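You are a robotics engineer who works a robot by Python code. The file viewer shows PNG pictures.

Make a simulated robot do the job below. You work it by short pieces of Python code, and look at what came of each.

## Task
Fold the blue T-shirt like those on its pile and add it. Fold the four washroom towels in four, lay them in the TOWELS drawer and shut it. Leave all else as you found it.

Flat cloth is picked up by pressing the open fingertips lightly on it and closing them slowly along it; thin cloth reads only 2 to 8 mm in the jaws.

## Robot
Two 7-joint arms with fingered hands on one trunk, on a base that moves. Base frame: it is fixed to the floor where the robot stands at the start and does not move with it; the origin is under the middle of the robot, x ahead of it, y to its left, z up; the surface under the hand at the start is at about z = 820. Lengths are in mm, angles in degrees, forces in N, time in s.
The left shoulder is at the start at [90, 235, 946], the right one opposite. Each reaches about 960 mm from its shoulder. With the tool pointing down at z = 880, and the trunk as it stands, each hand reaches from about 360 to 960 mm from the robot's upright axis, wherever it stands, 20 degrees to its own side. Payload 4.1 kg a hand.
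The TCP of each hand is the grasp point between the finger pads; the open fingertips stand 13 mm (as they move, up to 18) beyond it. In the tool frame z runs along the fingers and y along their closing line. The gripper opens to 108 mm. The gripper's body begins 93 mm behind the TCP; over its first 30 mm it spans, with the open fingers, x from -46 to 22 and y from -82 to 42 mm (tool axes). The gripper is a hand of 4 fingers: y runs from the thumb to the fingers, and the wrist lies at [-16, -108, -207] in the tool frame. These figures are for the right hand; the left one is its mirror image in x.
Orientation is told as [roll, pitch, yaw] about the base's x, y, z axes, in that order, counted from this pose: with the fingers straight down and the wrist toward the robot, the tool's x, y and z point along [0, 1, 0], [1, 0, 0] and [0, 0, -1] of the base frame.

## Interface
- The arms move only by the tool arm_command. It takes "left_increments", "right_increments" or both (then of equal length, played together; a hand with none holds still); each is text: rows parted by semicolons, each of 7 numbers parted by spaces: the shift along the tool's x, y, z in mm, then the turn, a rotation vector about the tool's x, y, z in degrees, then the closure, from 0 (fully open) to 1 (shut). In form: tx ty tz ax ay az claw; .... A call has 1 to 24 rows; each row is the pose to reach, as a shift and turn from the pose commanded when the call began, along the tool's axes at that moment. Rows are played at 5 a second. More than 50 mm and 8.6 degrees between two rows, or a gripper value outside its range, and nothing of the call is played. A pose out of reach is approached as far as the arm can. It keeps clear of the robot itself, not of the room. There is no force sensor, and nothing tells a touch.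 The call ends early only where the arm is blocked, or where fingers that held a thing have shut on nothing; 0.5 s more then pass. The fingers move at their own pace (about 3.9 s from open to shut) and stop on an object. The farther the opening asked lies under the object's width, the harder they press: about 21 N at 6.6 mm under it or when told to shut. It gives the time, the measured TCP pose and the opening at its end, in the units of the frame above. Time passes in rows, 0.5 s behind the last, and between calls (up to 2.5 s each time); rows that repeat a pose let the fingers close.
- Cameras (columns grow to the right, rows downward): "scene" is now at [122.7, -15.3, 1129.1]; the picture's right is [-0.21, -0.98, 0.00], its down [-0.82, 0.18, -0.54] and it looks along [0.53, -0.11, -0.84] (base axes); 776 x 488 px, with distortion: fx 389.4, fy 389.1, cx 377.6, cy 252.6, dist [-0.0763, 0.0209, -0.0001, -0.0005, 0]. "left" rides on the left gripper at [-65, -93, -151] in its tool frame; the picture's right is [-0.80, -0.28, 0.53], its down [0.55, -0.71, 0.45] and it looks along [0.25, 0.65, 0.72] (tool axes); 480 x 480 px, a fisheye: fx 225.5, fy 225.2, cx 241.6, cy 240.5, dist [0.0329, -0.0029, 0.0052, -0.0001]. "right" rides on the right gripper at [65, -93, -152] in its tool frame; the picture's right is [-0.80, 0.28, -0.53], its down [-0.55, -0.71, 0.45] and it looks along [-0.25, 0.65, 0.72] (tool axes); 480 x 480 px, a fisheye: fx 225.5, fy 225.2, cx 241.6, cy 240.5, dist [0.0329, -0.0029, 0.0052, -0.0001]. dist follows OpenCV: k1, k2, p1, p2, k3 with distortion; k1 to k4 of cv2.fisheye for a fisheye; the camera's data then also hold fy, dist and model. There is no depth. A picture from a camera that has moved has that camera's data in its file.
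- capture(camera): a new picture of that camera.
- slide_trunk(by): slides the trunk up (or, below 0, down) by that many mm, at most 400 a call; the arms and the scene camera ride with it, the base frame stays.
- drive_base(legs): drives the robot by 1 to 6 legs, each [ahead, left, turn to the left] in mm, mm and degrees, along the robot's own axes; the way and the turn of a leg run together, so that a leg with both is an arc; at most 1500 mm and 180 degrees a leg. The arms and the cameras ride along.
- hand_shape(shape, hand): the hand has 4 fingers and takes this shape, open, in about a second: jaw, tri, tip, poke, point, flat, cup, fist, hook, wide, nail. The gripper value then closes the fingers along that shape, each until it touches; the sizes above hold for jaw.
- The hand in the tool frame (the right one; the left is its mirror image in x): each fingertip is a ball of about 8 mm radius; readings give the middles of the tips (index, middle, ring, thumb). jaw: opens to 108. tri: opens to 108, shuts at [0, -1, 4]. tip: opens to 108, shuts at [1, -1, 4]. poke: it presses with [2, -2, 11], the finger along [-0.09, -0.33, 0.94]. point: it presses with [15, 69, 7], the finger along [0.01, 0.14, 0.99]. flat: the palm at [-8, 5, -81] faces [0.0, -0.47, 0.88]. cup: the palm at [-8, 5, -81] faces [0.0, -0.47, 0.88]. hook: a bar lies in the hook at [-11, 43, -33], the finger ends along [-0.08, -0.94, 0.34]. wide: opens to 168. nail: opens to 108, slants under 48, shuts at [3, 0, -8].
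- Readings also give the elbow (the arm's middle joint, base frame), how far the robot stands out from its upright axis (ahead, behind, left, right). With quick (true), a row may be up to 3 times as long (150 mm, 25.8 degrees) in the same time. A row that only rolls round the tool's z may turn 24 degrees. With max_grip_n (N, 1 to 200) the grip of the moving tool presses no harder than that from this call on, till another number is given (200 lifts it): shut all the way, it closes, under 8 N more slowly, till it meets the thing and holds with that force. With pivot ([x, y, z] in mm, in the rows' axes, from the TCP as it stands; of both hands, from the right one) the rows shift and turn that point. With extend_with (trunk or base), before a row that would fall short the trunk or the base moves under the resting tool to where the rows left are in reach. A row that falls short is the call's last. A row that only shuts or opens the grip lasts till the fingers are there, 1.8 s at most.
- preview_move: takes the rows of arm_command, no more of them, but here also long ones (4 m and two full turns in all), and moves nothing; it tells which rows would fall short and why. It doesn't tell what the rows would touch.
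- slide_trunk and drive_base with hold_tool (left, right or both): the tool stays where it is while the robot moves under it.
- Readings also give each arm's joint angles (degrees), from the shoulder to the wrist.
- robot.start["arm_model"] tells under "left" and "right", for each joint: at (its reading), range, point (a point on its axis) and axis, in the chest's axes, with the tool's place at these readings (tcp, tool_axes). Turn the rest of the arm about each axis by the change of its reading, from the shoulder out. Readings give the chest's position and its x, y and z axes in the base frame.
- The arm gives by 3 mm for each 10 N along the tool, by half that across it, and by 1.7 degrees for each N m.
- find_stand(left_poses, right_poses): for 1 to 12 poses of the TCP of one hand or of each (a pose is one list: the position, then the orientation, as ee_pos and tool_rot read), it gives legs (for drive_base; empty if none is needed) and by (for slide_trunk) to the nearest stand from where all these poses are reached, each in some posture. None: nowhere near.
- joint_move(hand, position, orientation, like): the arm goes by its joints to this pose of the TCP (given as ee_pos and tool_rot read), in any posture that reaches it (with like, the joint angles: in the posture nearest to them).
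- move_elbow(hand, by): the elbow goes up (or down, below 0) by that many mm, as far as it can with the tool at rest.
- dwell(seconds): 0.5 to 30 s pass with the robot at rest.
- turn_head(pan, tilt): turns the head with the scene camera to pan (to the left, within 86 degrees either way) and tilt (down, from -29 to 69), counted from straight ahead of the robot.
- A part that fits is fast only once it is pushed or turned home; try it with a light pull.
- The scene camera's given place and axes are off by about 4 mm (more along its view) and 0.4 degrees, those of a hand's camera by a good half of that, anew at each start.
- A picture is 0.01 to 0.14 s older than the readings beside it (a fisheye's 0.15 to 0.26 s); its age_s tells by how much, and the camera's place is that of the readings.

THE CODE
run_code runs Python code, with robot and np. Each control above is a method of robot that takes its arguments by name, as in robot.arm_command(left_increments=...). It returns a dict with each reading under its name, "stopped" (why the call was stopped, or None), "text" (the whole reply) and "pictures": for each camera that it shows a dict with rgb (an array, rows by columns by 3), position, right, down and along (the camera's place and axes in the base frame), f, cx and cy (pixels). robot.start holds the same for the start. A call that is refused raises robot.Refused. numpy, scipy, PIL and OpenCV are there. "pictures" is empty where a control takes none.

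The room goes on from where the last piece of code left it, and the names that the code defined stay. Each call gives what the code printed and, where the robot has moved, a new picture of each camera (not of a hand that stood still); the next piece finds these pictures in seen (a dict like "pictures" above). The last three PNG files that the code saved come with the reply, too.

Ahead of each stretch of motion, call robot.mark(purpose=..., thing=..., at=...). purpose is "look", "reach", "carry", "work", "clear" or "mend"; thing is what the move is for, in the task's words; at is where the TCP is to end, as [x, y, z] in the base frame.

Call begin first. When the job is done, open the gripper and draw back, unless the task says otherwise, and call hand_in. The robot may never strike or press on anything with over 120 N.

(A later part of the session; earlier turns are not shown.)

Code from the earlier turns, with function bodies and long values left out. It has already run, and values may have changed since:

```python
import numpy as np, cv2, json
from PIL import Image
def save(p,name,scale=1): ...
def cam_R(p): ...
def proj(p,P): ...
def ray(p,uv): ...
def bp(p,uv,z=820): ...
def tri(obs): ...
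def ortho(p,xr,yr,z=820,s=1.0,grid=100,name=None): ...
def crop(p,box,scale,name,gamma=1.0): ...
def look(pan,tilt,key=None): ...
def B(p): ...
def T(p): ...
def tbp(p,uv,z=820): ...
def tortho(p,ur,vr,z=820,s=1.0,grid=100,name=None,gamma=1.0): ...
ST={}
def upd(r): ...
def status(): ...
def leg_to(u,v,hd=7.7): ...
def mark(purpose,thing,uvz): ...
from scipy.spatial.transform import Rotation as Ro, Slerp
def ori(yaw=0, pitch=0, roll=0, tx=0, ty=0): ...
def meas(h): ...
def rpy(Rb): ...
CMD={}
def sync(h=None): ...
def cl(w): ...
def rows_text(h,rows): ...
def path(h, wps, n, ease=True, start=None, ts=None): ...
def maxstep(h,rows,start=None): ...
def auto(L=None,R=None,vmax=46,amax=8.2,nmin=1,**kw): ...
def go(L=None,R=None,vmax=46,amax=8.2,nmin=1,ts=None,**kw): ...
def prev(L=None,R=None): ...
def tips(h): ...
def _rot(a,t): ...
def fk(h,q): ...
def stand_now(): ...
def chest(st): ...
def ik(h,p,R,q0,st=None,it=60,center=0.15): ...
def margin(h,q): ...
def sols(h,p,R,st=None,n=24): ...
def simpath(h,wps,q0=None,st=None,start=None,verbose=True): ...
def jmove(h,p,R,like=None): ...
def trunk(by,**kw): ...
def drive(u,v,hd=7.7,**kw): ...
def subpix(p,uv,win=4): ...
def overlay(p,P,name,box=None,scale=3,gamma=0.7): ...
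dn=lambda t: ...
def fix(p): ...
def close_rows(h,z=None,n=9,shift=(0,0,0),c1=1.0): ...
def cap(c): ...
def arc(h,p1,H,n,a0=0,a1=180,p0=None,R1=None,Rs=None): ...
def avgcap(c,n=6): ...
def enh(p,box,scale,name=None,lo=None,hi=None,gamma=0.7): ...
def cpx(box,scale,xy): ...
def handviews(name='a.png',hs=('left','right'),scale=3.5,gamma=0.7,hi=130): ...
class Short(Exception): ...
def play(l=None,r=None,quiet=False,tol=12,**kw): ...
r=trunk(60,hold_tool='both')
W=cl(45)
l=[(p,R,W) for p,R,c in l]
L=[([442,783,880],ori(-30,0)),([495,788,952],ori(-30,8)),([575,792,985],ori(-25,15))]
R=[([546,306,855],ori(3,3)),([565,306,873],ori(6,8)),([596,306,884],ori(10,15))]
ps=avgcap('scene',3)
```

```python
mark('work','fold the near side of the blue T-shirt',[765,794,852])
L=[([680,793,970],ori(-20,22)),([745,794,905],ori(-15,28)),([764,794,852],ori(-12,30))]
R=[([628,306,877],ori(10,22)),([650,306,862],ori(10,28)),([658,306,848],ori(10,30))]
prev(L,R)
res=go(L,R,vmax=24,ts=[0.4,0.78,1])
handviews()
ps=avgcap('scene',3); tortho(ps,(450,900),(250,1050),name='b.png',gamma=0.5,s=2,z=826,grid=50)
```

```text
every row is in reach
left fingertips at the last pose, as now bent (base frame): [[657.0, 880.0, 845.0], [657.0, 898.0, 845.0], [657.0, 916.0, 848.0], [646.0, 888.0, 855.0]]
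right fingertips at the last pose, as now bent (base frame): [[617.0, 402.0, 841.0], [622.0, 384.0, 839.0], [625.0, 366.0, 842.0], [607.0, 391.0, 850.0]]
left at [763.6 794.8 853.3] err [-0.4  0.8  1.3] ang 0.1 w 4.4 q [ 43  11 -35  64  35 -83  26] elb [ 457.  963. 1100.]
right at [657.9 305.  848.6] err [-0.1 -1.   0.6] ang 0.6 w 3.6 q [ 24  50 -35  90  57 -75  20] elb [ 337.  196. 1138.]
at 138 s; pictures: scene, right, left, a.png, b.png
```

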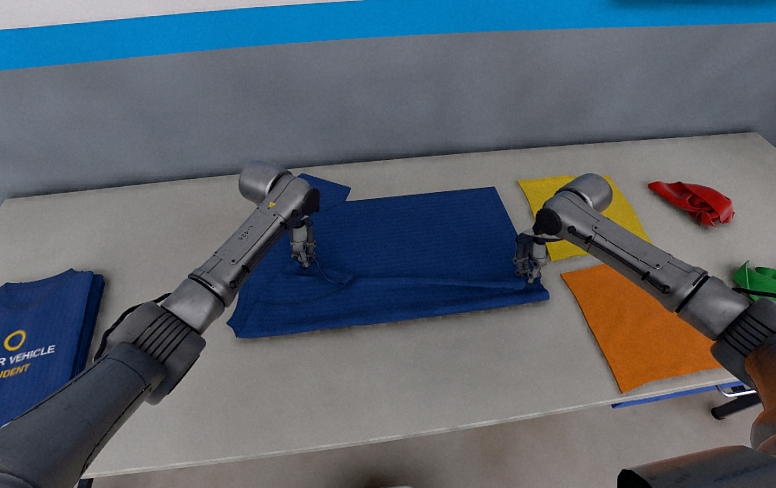

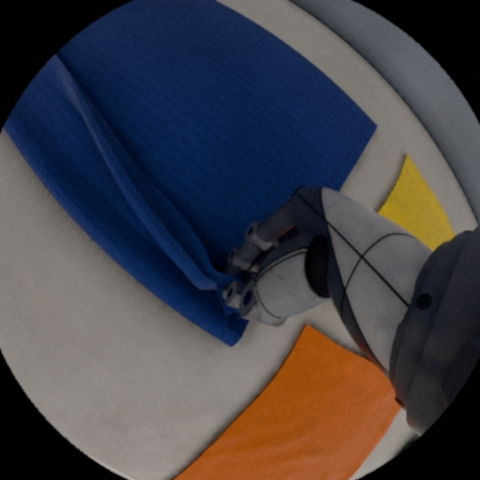

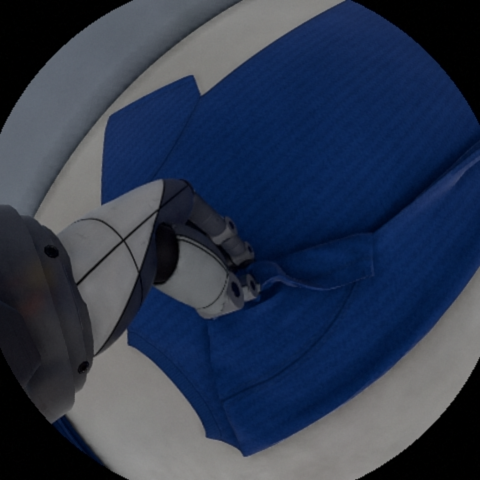

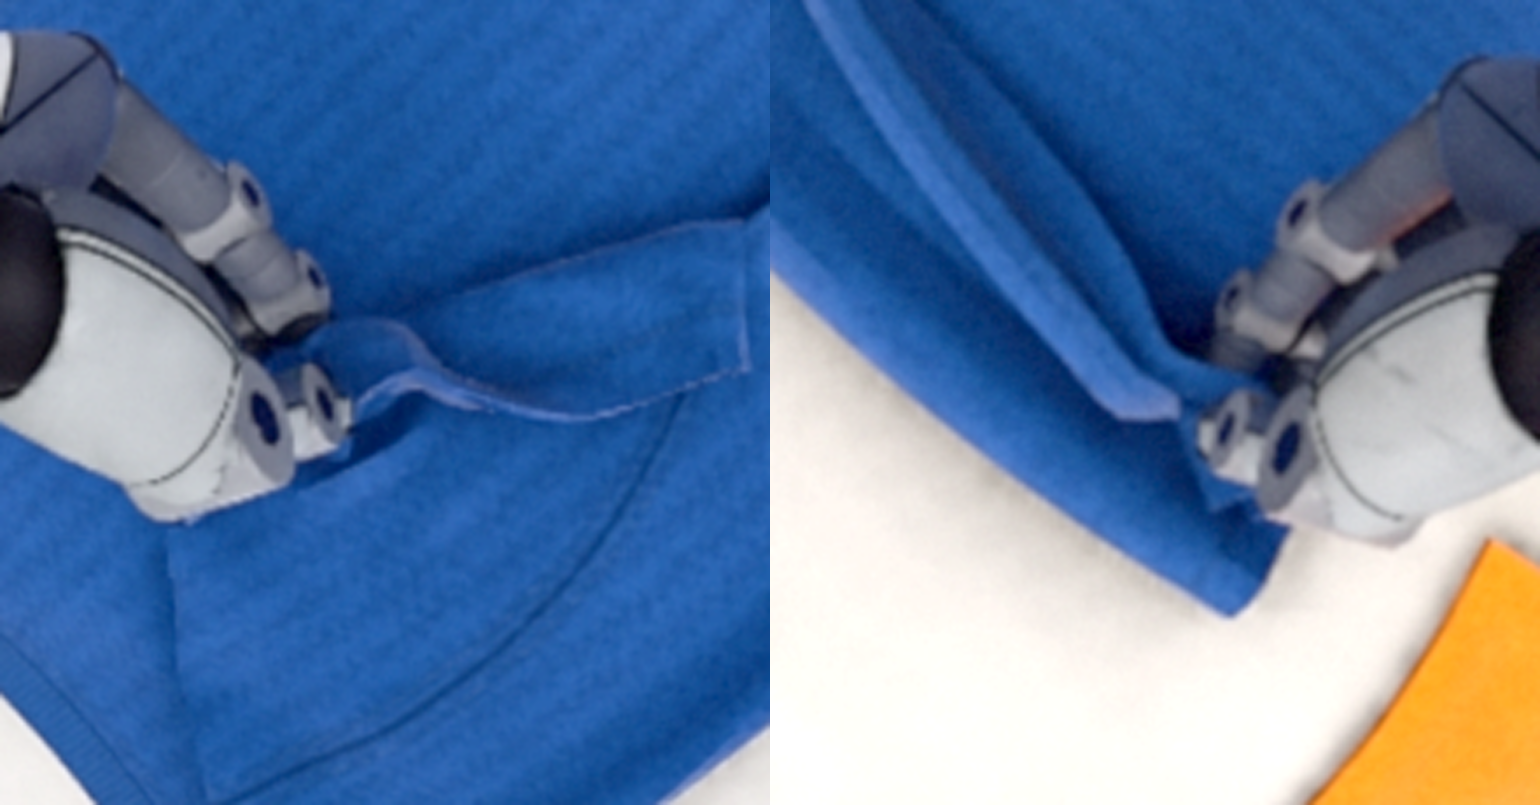

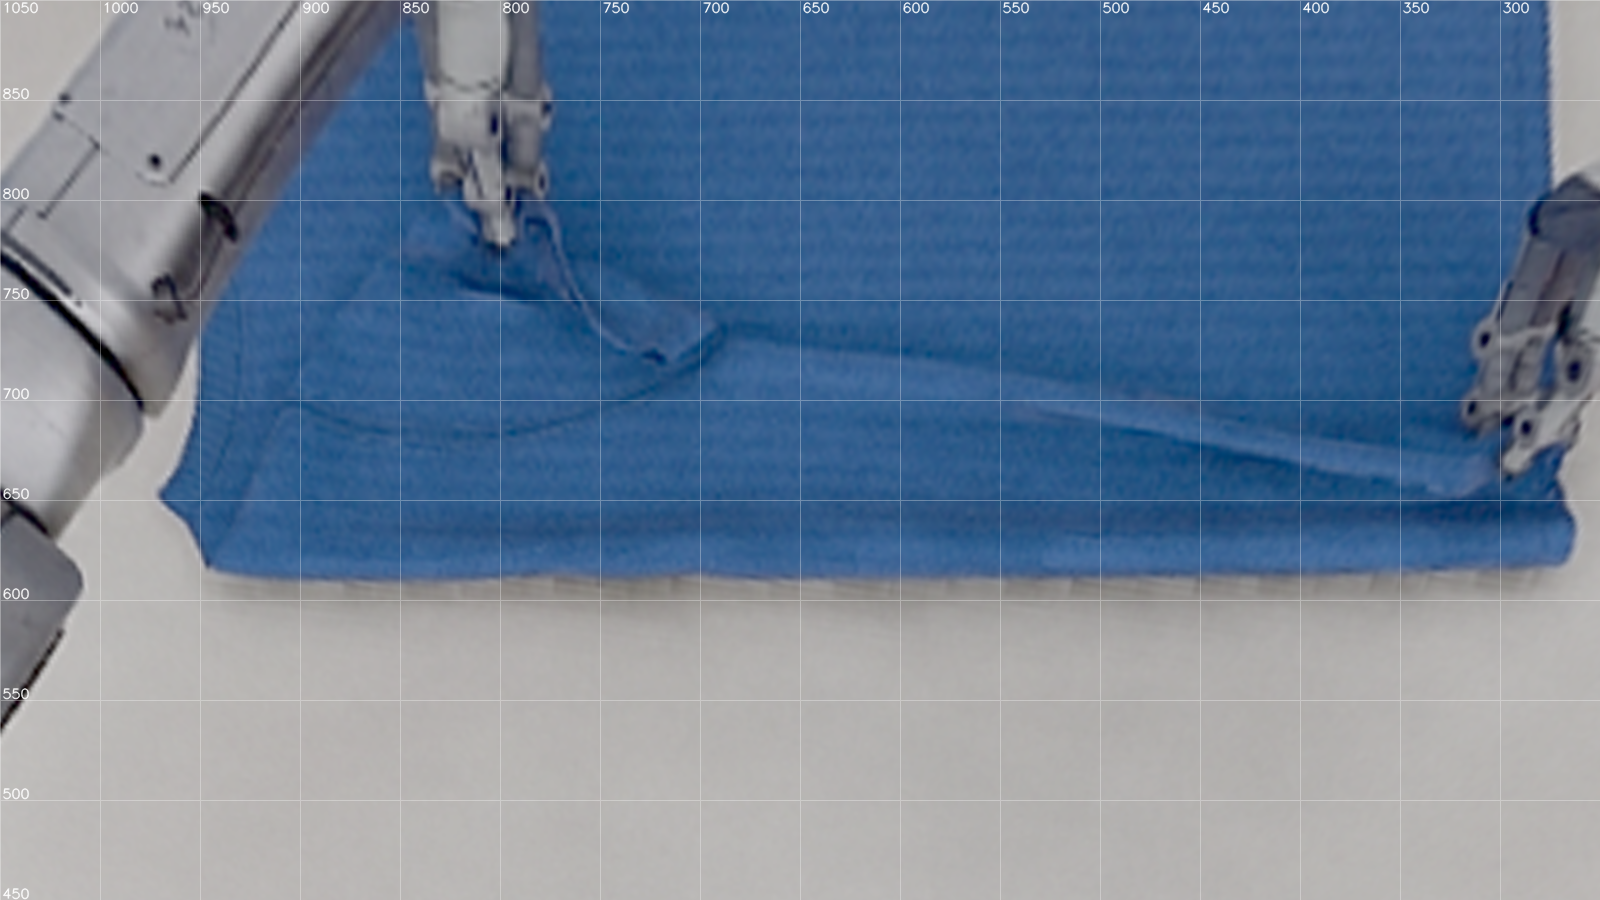

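```python
mark('clear','blue T-shirt',[850,800,900])
W=cl(34)
def rel_sweep(h,d,z,R1,W,dist=85,up=55,n0=4,n1=7):
    p=CMD[h][0]; d=np.array(d,float)
    a=path(h,[([p[0],p[1],(p[2]+z)/2],R1,W)],n0+1,ease=False); a=[(q,R,W) for q,R,c in a]
    e=p+d*dist; e[2]=z; m=p+d*20; m[2]=z; f=e+d*25+[0,0,up]
    return a+path(h,[(m,),(e,),(f,)],n1,start=a[-1])
l=rel_sweep('left',(1,-0.1,0),846,ori(-10,0),W,dist=95,n1=9)
r=rel_sweep('right',(1,0,0),844,ori(6,0),W,dist=95,n1=9)
prev([x[:2] for x in l],[x[:2] for x in r])
res=play(l,r)
ps=avgcap('scene',3); tortho(ps,(450,1150),(250,1050),name='b.png',gamma=0.5,s=1.8,z=826,grid=50)
pl=avgcap('left',3);pr=avgcap('right',3)
Image.fromarray(np.hstack([enh(pl,(160,170,480,480),2.5,hi=130),enh(pr,(0,170,320,480),2.5,hi=130)])).save('a.png')
```

```text
every row is in reach
left fingertips at the last pose, as now bent (base frame): [[782.0, 885.0, 897.0], [780.0, 903.0, 899.0], [778.0, 920.0, 902.0], [767.0, 892.0, 901.0]]
right fingertips at the last pose, as now bent (base frame): [[738.0, 417.0, 896.0], [742.0, 399.0, 896.0], [741.0, 380.0, 900.0], [725.0, 407.0, 898.0]]
left at [883.5 782.1 903. ] err [-0.5  0.1  2. ] ang 0.1 w 35.2 q [ 45  11 -37  62  16 -59  33] elb [ 466.  959. 1108.]
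right at [778.2 304.7 900.3] err [ 0.2 -1.3  1.3] ang 0.4 w 33.6 q [ 22  47 -30  90  36 -54  27] elb [ 334.  207. 1124.]
at 142 s; pictures: scene, right, left, b.png, a.png
```

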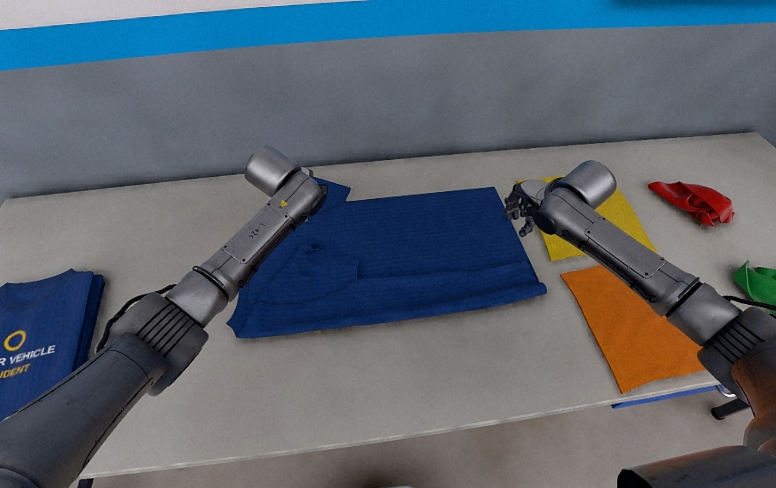

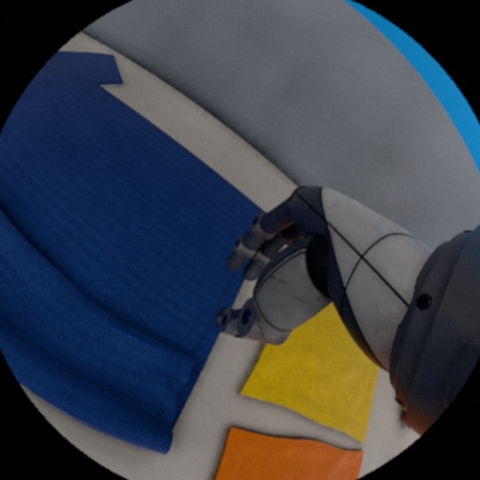

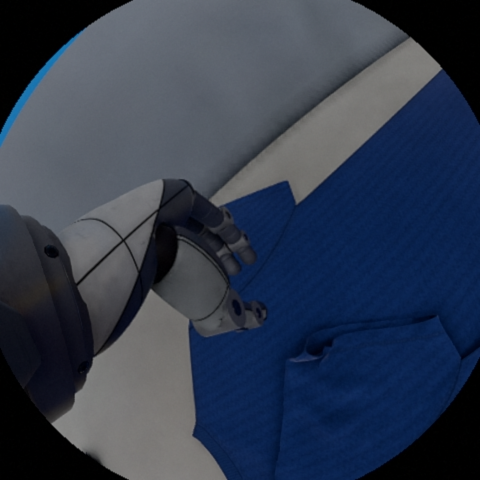

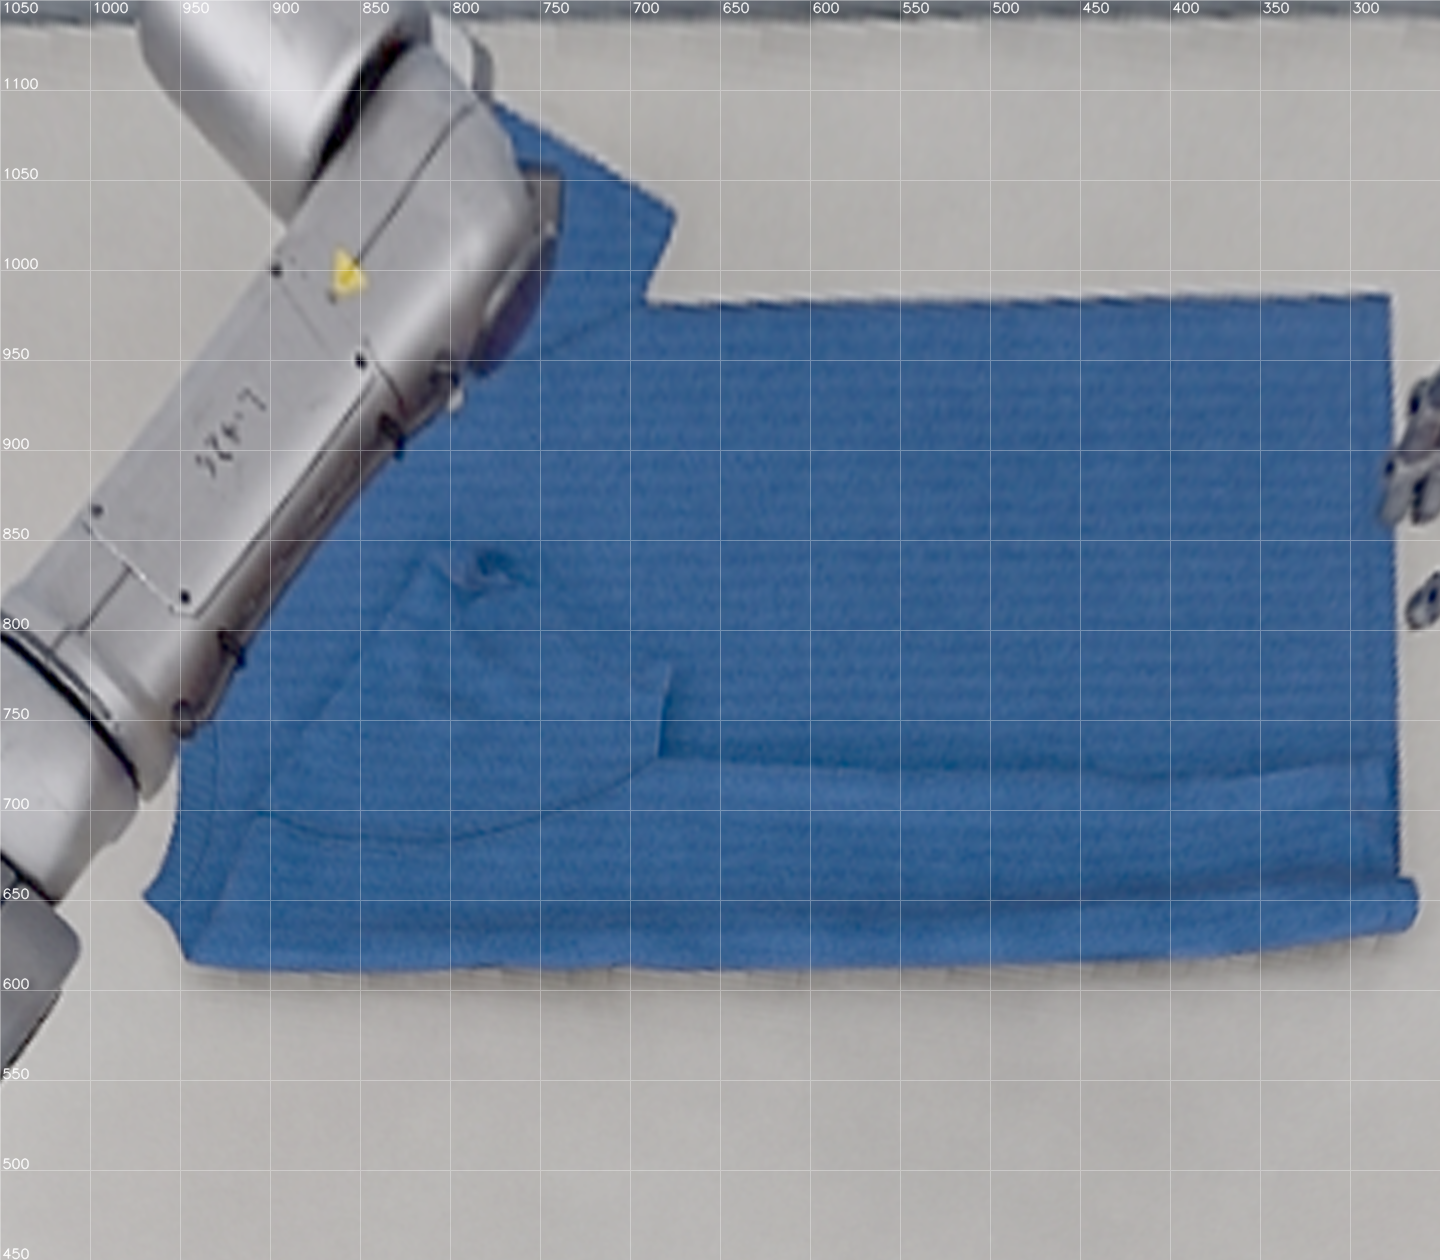

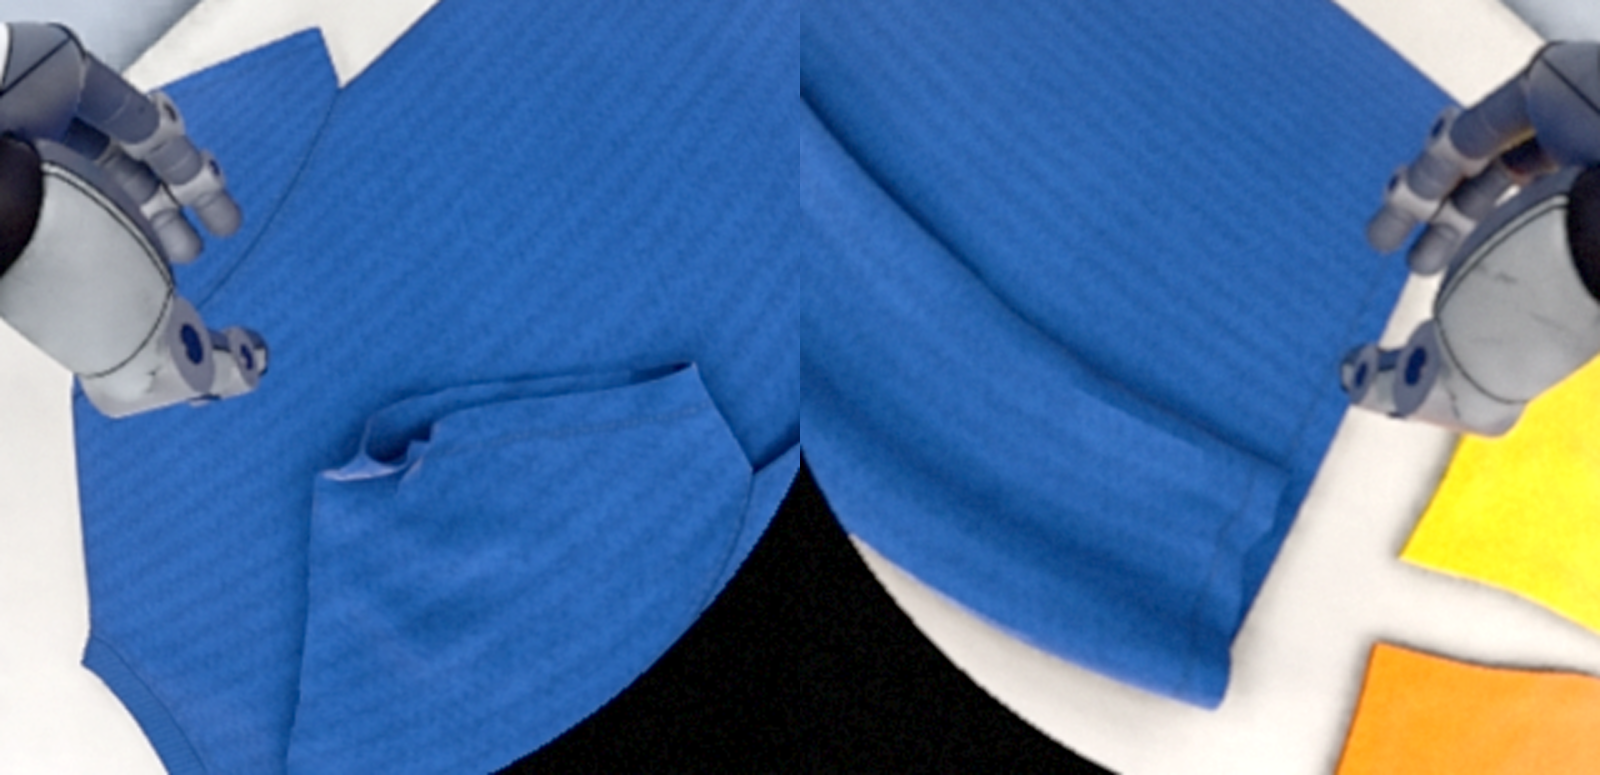

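```python
mark('reach','far sleeve and hem corner of the blue T-shirt',[1058,782,903])
r=upd(robot.drive_base(legs=[[172,0,0]])); sync(); print(r['text'][-120:]); status()
pl=avgcap('left',3);pr=avgcap('right',3)
a=tortho(pl,(900,1200),(650,950),z=822,s=2.5,gamma=0.6,grid=25)
b=tortho(pr,(800,1100),(200,500),z=822,s=2.5,gamma=0.6,grid=25)
Image.fromarray(np.hstack([a,b])).save('a.png')
```

```text
chest axes: [[0.9901, 0.1401, -0.0055], [-0.1401, 0.9901, 0.0014], [0.0057, -0.0006, 1.0]]
head pan, tilt: [-7.9, 52.1]
left uvz [1056.4  782.7  901.6] rot [-0.1, 0.1, -2.3] w 35.2 q [ 45.  11. -37.  62.  16. -59.  33.] elb [ 637.  959. 1109.]
right uvz [951.1 305.8 899. ] rot [0.1, 0.0, 13.3] w 33.6 q [ 22.  47. -30.  90.  36. -54.  27.] elb [ 505.  208. 1124.]
base uv [269. 709.] hd 8.1 chest z 1359.6 t 144.1 stopped None
at 144 s; pictures: scene, right, left, a.png
```

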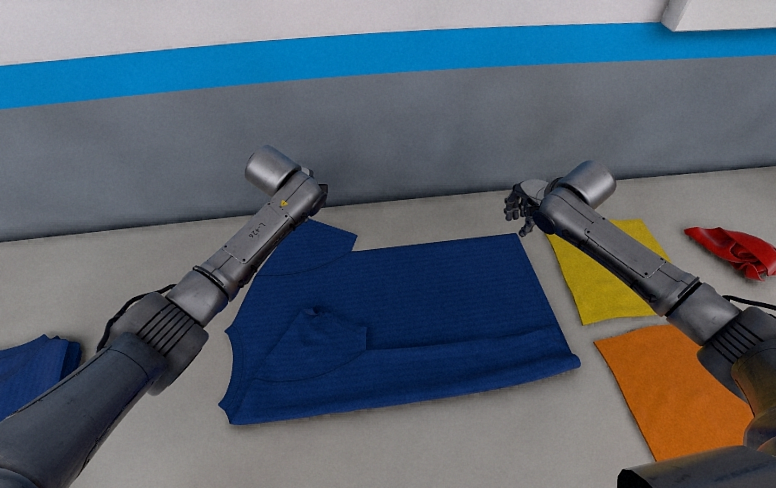

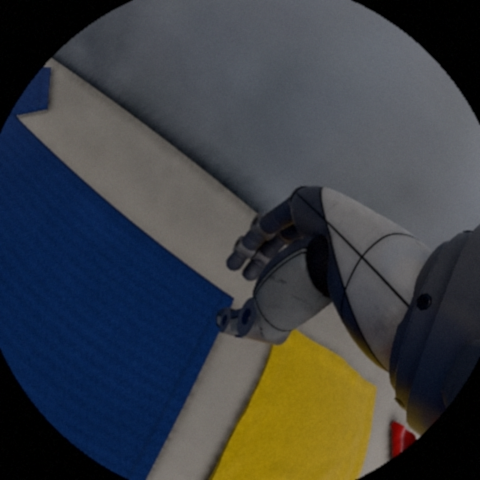

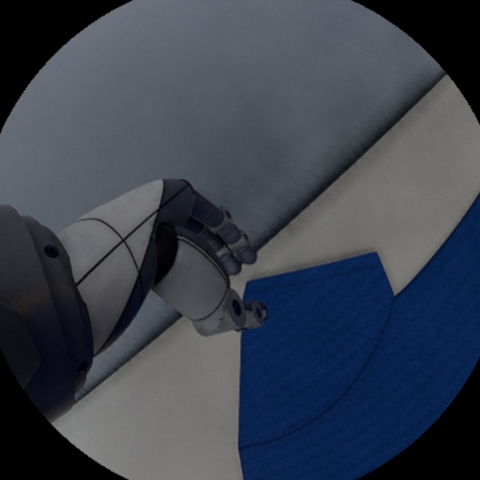

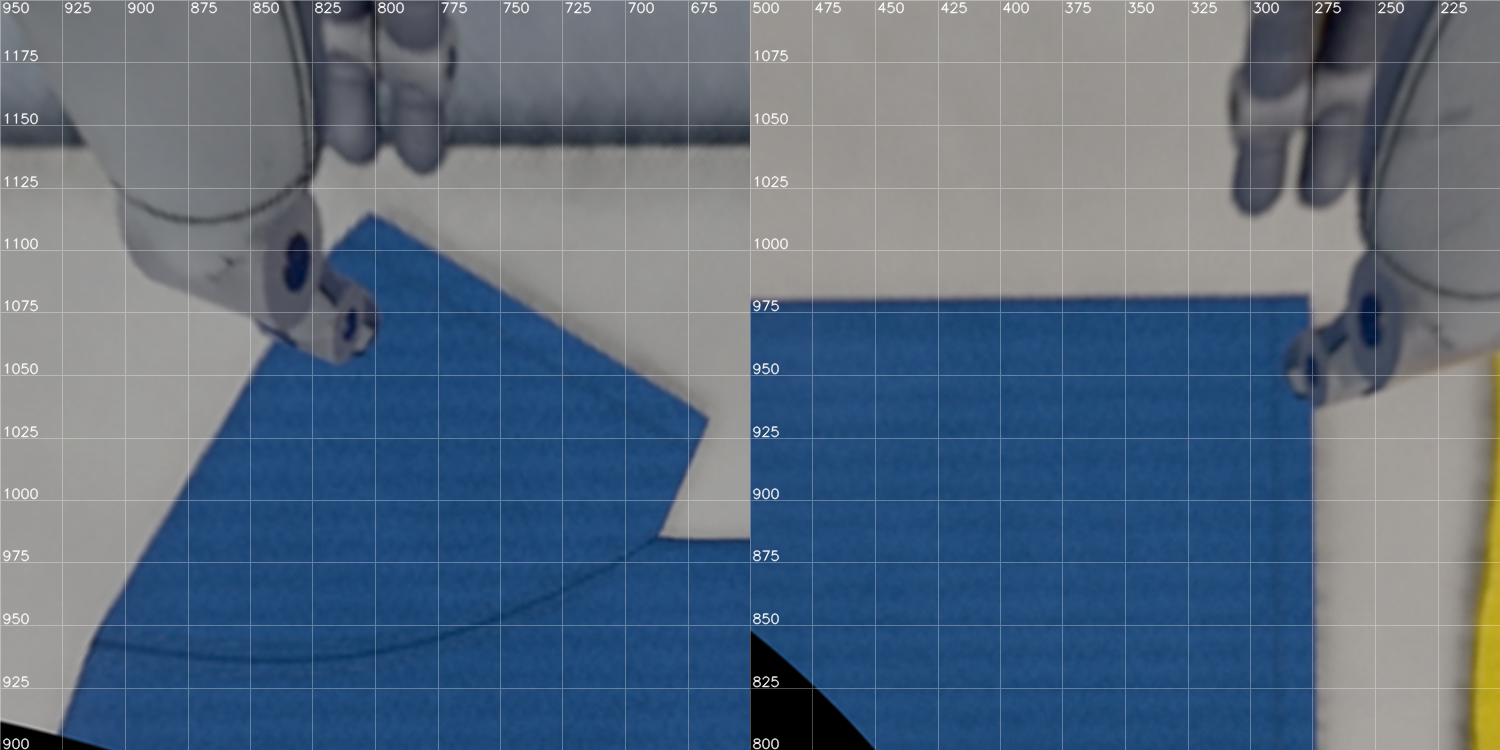

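```python
W=cl(46)
mark('reach','far sleeve and hem corner of the blue T-shirt',[1072,797,831])
L=[([1071,797,855],ori(0,0),W),([1072,797,831],ori(0,0),W)]
R=[([953,304,855],ori(0,0),W),([953,304,831],ori(0,0),W)]
res=go(L,R,vmax=20)
print(tips('left'),tips('right'))
handviews('b.png')
e=[meas(h)[0][2]-831 for h in('left','right')]
if min(e)>1.2:
    mark('work','pinch the blue T-shirt',[1060,797,831])
    res=play(close_rows('left',831.5,13,shift=(-12,0,0)),close_rows('right',831.5,13,shift=(-12,0,0)))
    print(ST['left_fingertips'],ST['right_fingertips'])
    handviews()
```

```text
left at [1071.6  797.1  834.1] err [-0.4  0.1  3.1] ang 0.1 w 45.2 q [ 48   5 -38  40   9 -46  44] elb [ 644.  915. 1118.]
right at [951.7 304.3 834.1] err [-1.3  0.3  3.1] ang 0.2 w 45.6 q [ 21  40 -31  80  28 -48  30] elb [ 505.  243. 1092.]
[[1101.1  788.1  830.4]
 [1101.8  806.8  829.6]
 [1103.1  824.3  834.1]
 [1040.2  800.5  830.8]] [[981.7 313.5 830. ]
 [981.5 295.5 830.2]
 [983.  276.5 834.2]
 [920.2 300.8 831.3]]
left at [1059.2  796.9  833.5] err [-0.8 -0.1  2. ] ang 0.1 w 5.6 q [ 45   6 -38  46   7 -49  44] elb [ 633.  926. 1104.]
right at [939.9 303.4 833.6] err [-1.1 -0.6  2.1] ang 0.2 w 6.4 q [ 20  41 -30  83  27 -49  31] elb [ 493.  237. 1090.]
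[[-7.8, 10.6, 4.1], [9.1, 9.1, 3.2], [27.5, 7.2, 0.1], [-3.1, -3.1, 0.8]] [[9.0, 9.7, 4.0], [-9.7, 10.4, 4.1], [-28.4, 5.9, -0.3], [2.3, -4.4, 0.8]]
at 149 s; pictures: scene, right, left, b.png, a.png
```

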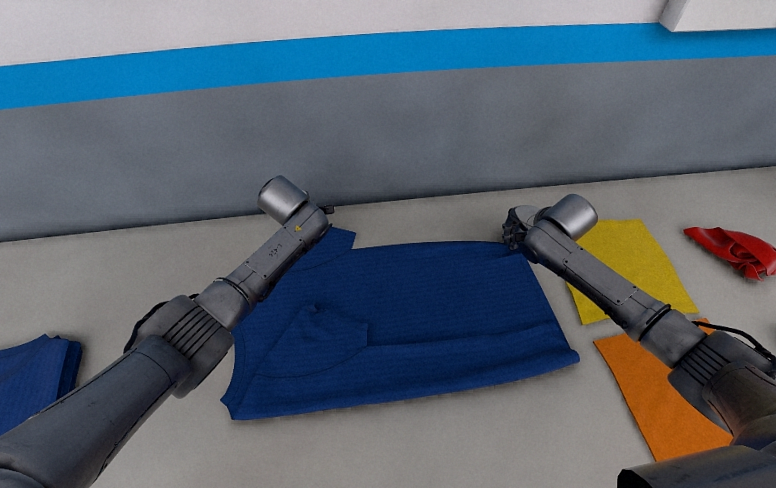

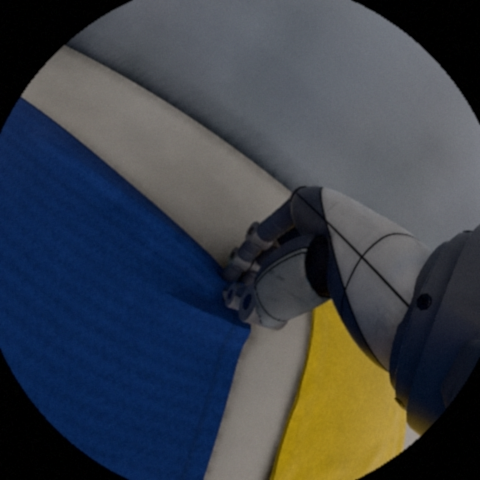

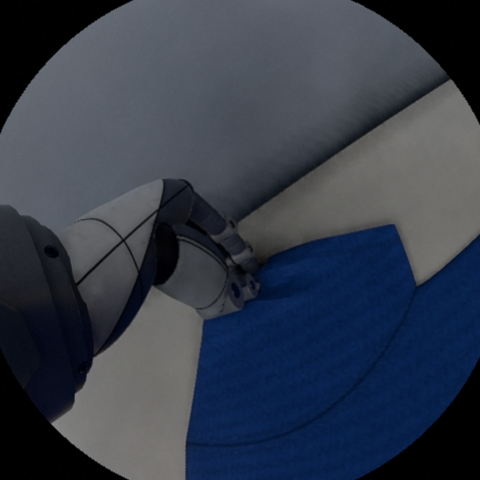

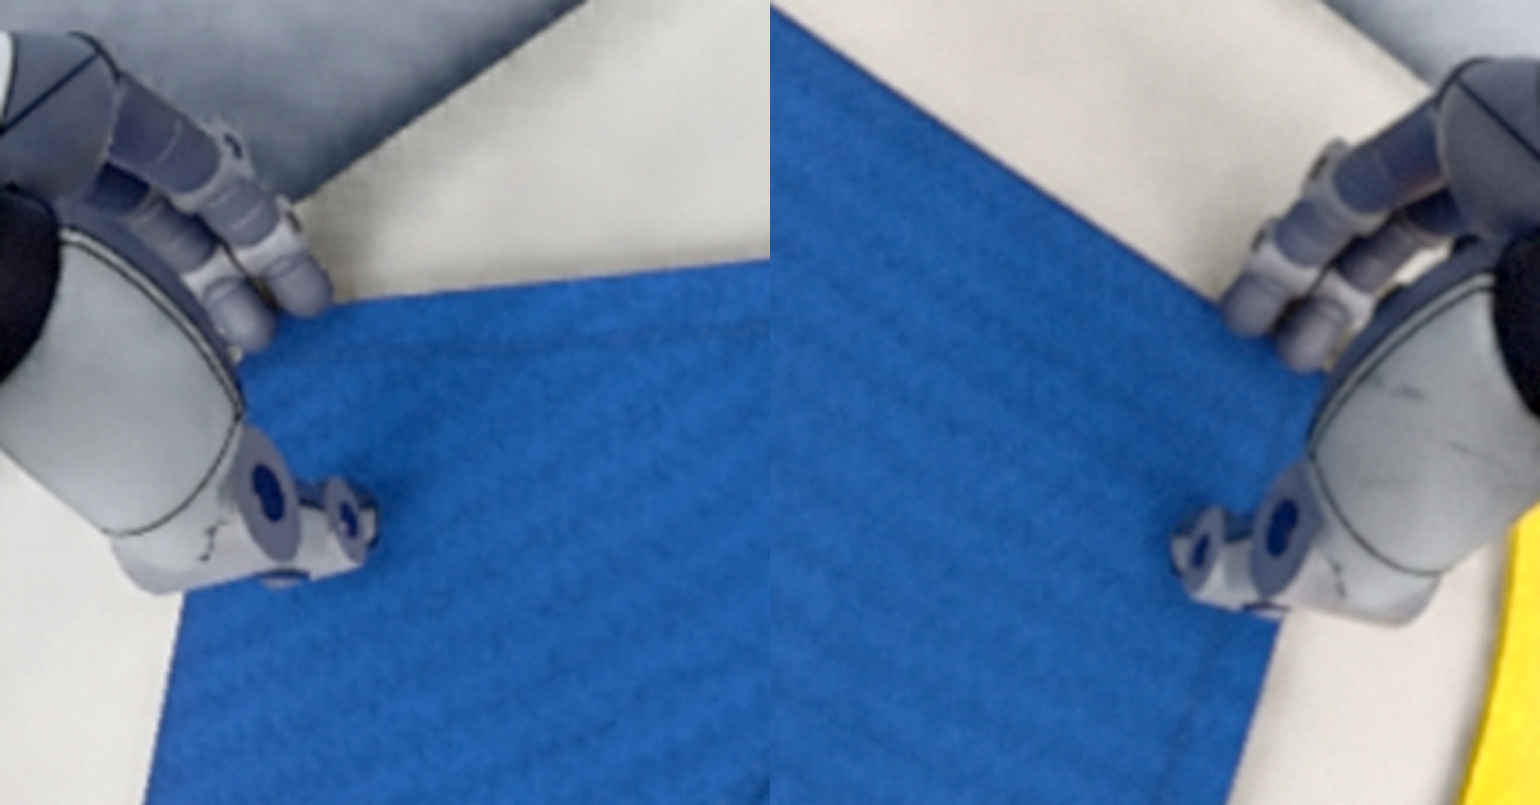

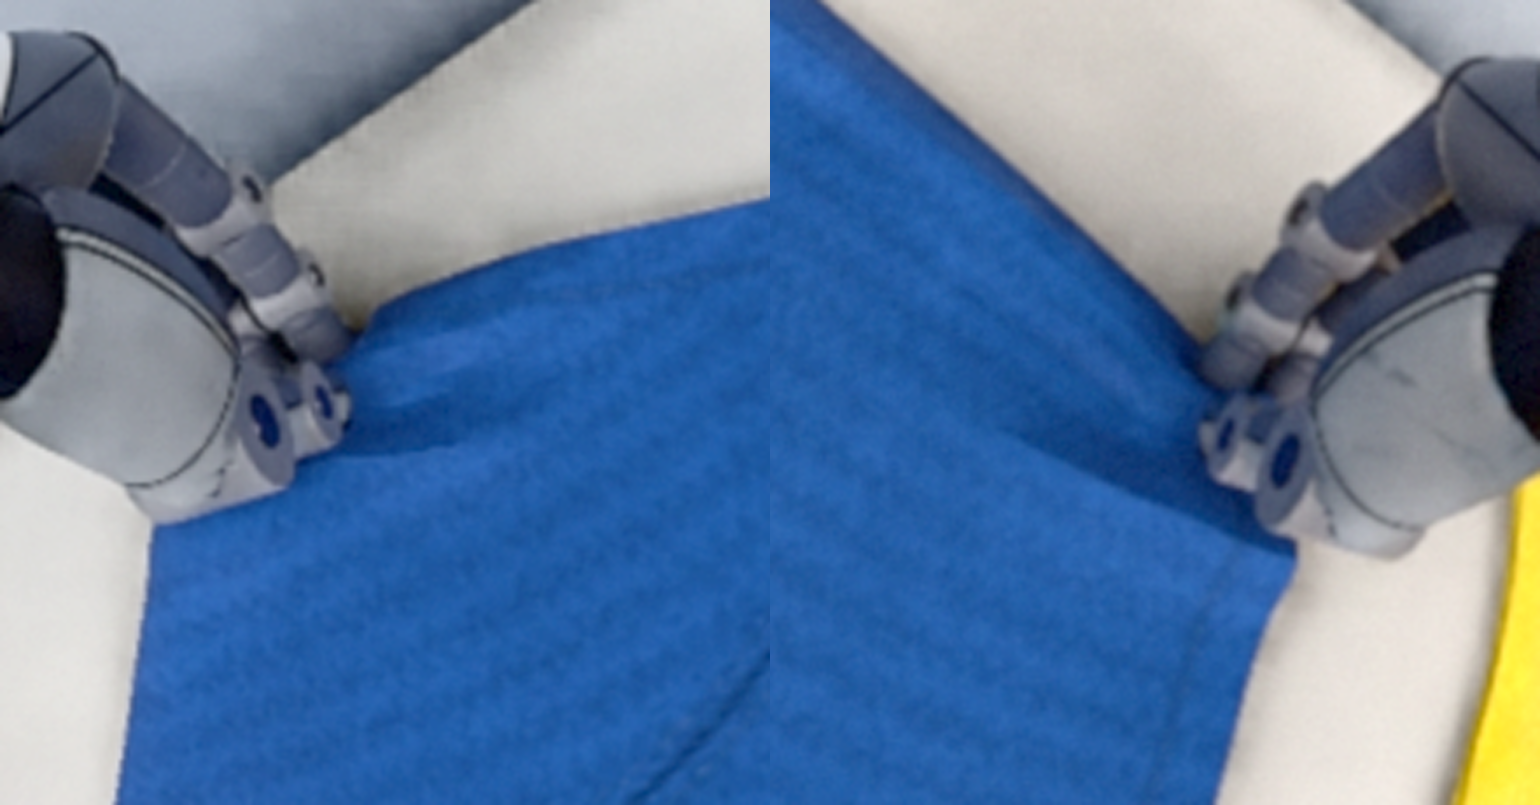

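```python
mark('work','fold the far side of the blue T-shirt',[775,799,865])
L=[([1035,797,885],ori(0,-4)),([965,798,950],ori(0,-10)),([884,799,968],ori(0,-16)),([810,799,925],ori(0,-22)),([776,799,866],ori(0,-26))]
R=[([936,303,843],ori(0,-4)),([926,303,854],ori(0,-10)),([915,303,860],ori(0,-16)),([905,303,859],ori(0,-22)),([899,303,855],ori(0,-26))]
prev(L,R)
res=go(L,R,vmax=24,ts=[0.15,0.38,0.6,0.82,1])
handviews()
ps=avgcap('scene',3); tortho(ps,(550,1000),(250,1050),name='b.png',gamma=0.5,s=2,z=830,grid=50)
```

```text
every row is in reach
left fingertips at the last pose, as now bent (base frame): [[673.0, 889.0, 868.0], [669.0, 907.0, 868.0], [663.0, 923.0, 870.0], [659.0, 893.0, 864.0]]
right fingertips at the last pose, as now bent (base frame): [[858.0, 431.0, 857.0], [861.0, 412.0, 857.0], [858.0, 394.0, 858.0], [845.0, 422.0, 853.0]]
left at [774.4 799.2 866.6] err [-1.6  0.2  0.6] ang 0.2 w 2.4 q [ -2  19 -50 105 -47 -55  71] elb [ 342. 1045.  989.]
right at [897.9 303.  856. ] err [-1.1  0.   1. ] ang 0.2 w 3.6 q [  0  31 -16  91  -2 -24  36] elb [ 372.  275. 1028.]
at 154 s; pictures: scene, right, left, a.png, b.png
```

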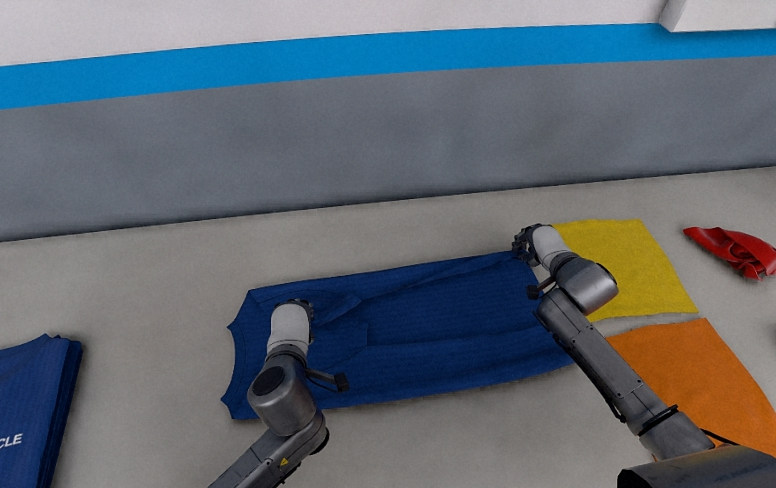

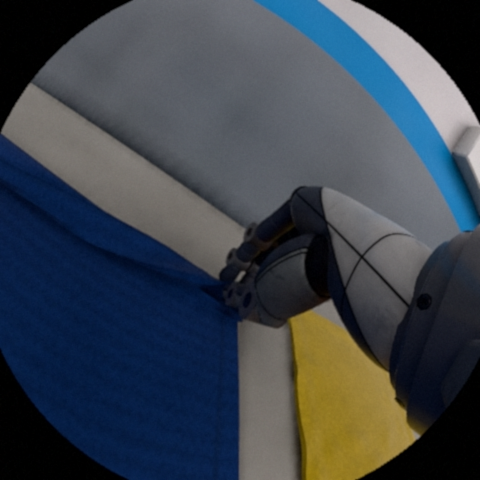

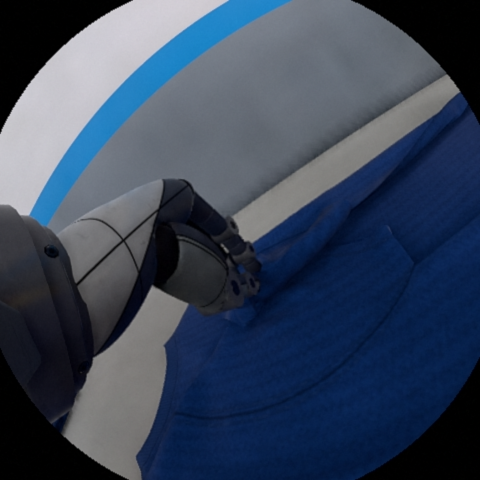

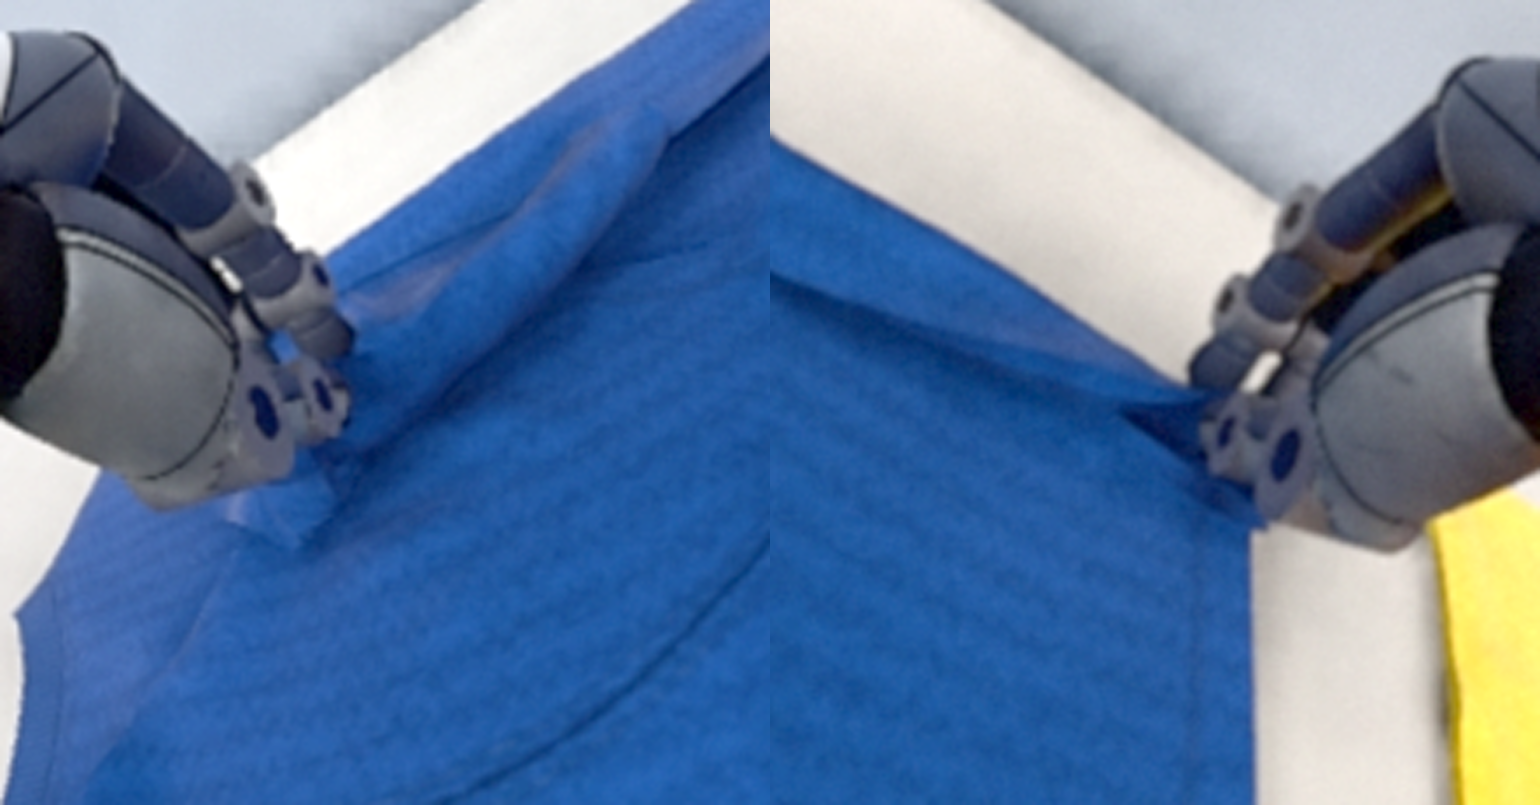

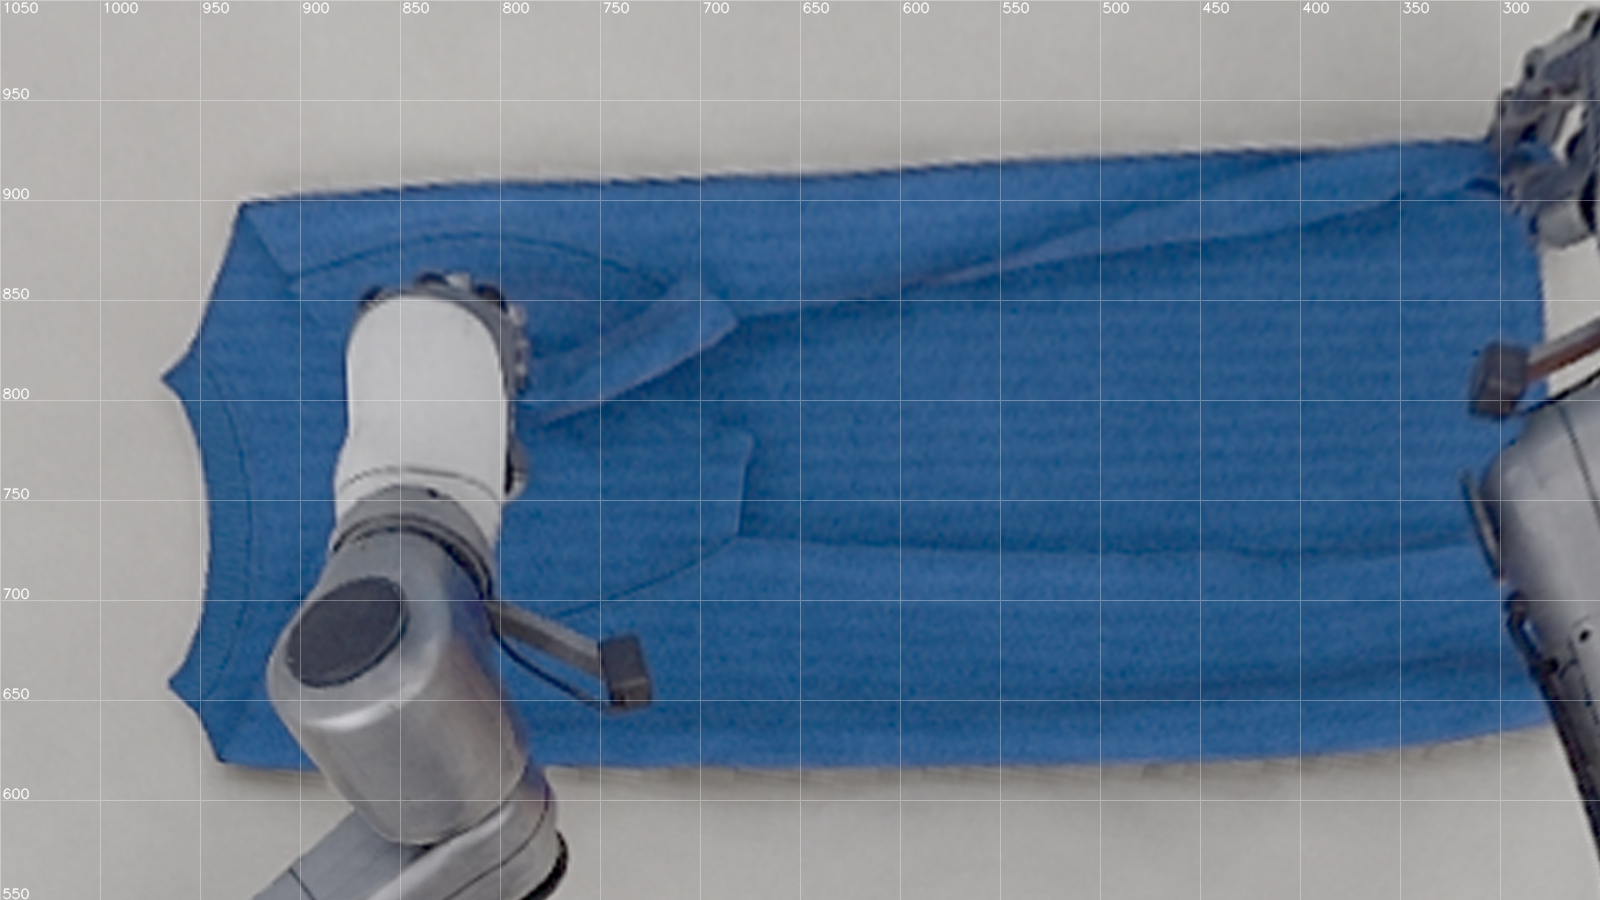

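```python
mark('work','fold the far side of the blue T-shirt',[735,800,858])
res=go([([735,800,859],ori(0,-28))],[([864,303,850],ori(0,-28))],vmax=12)
ps=avgcap('scene',3); tortho(ps,(550,1000),(250,1050),name='b.png',gamma=0.5,s=2,z=832,grid=50)
```

```text
left at [733.6 799.7 860.1] err [-1.4 -0.3  1.1] ang 0.2 w 1.6 q [ -8  20 -51 106 -55 -53  76] elb [ 303. 1051.  992.]
right at [862.5 303.5 851.6] err [-1.5  0.5  1.6] ang 0.3 w 3.6 q [ -6  29 -13  95  -6 -21  36] elb [ 333.  286. 1021.]
at 156 s; pictures: scene, right, left, b.png
```

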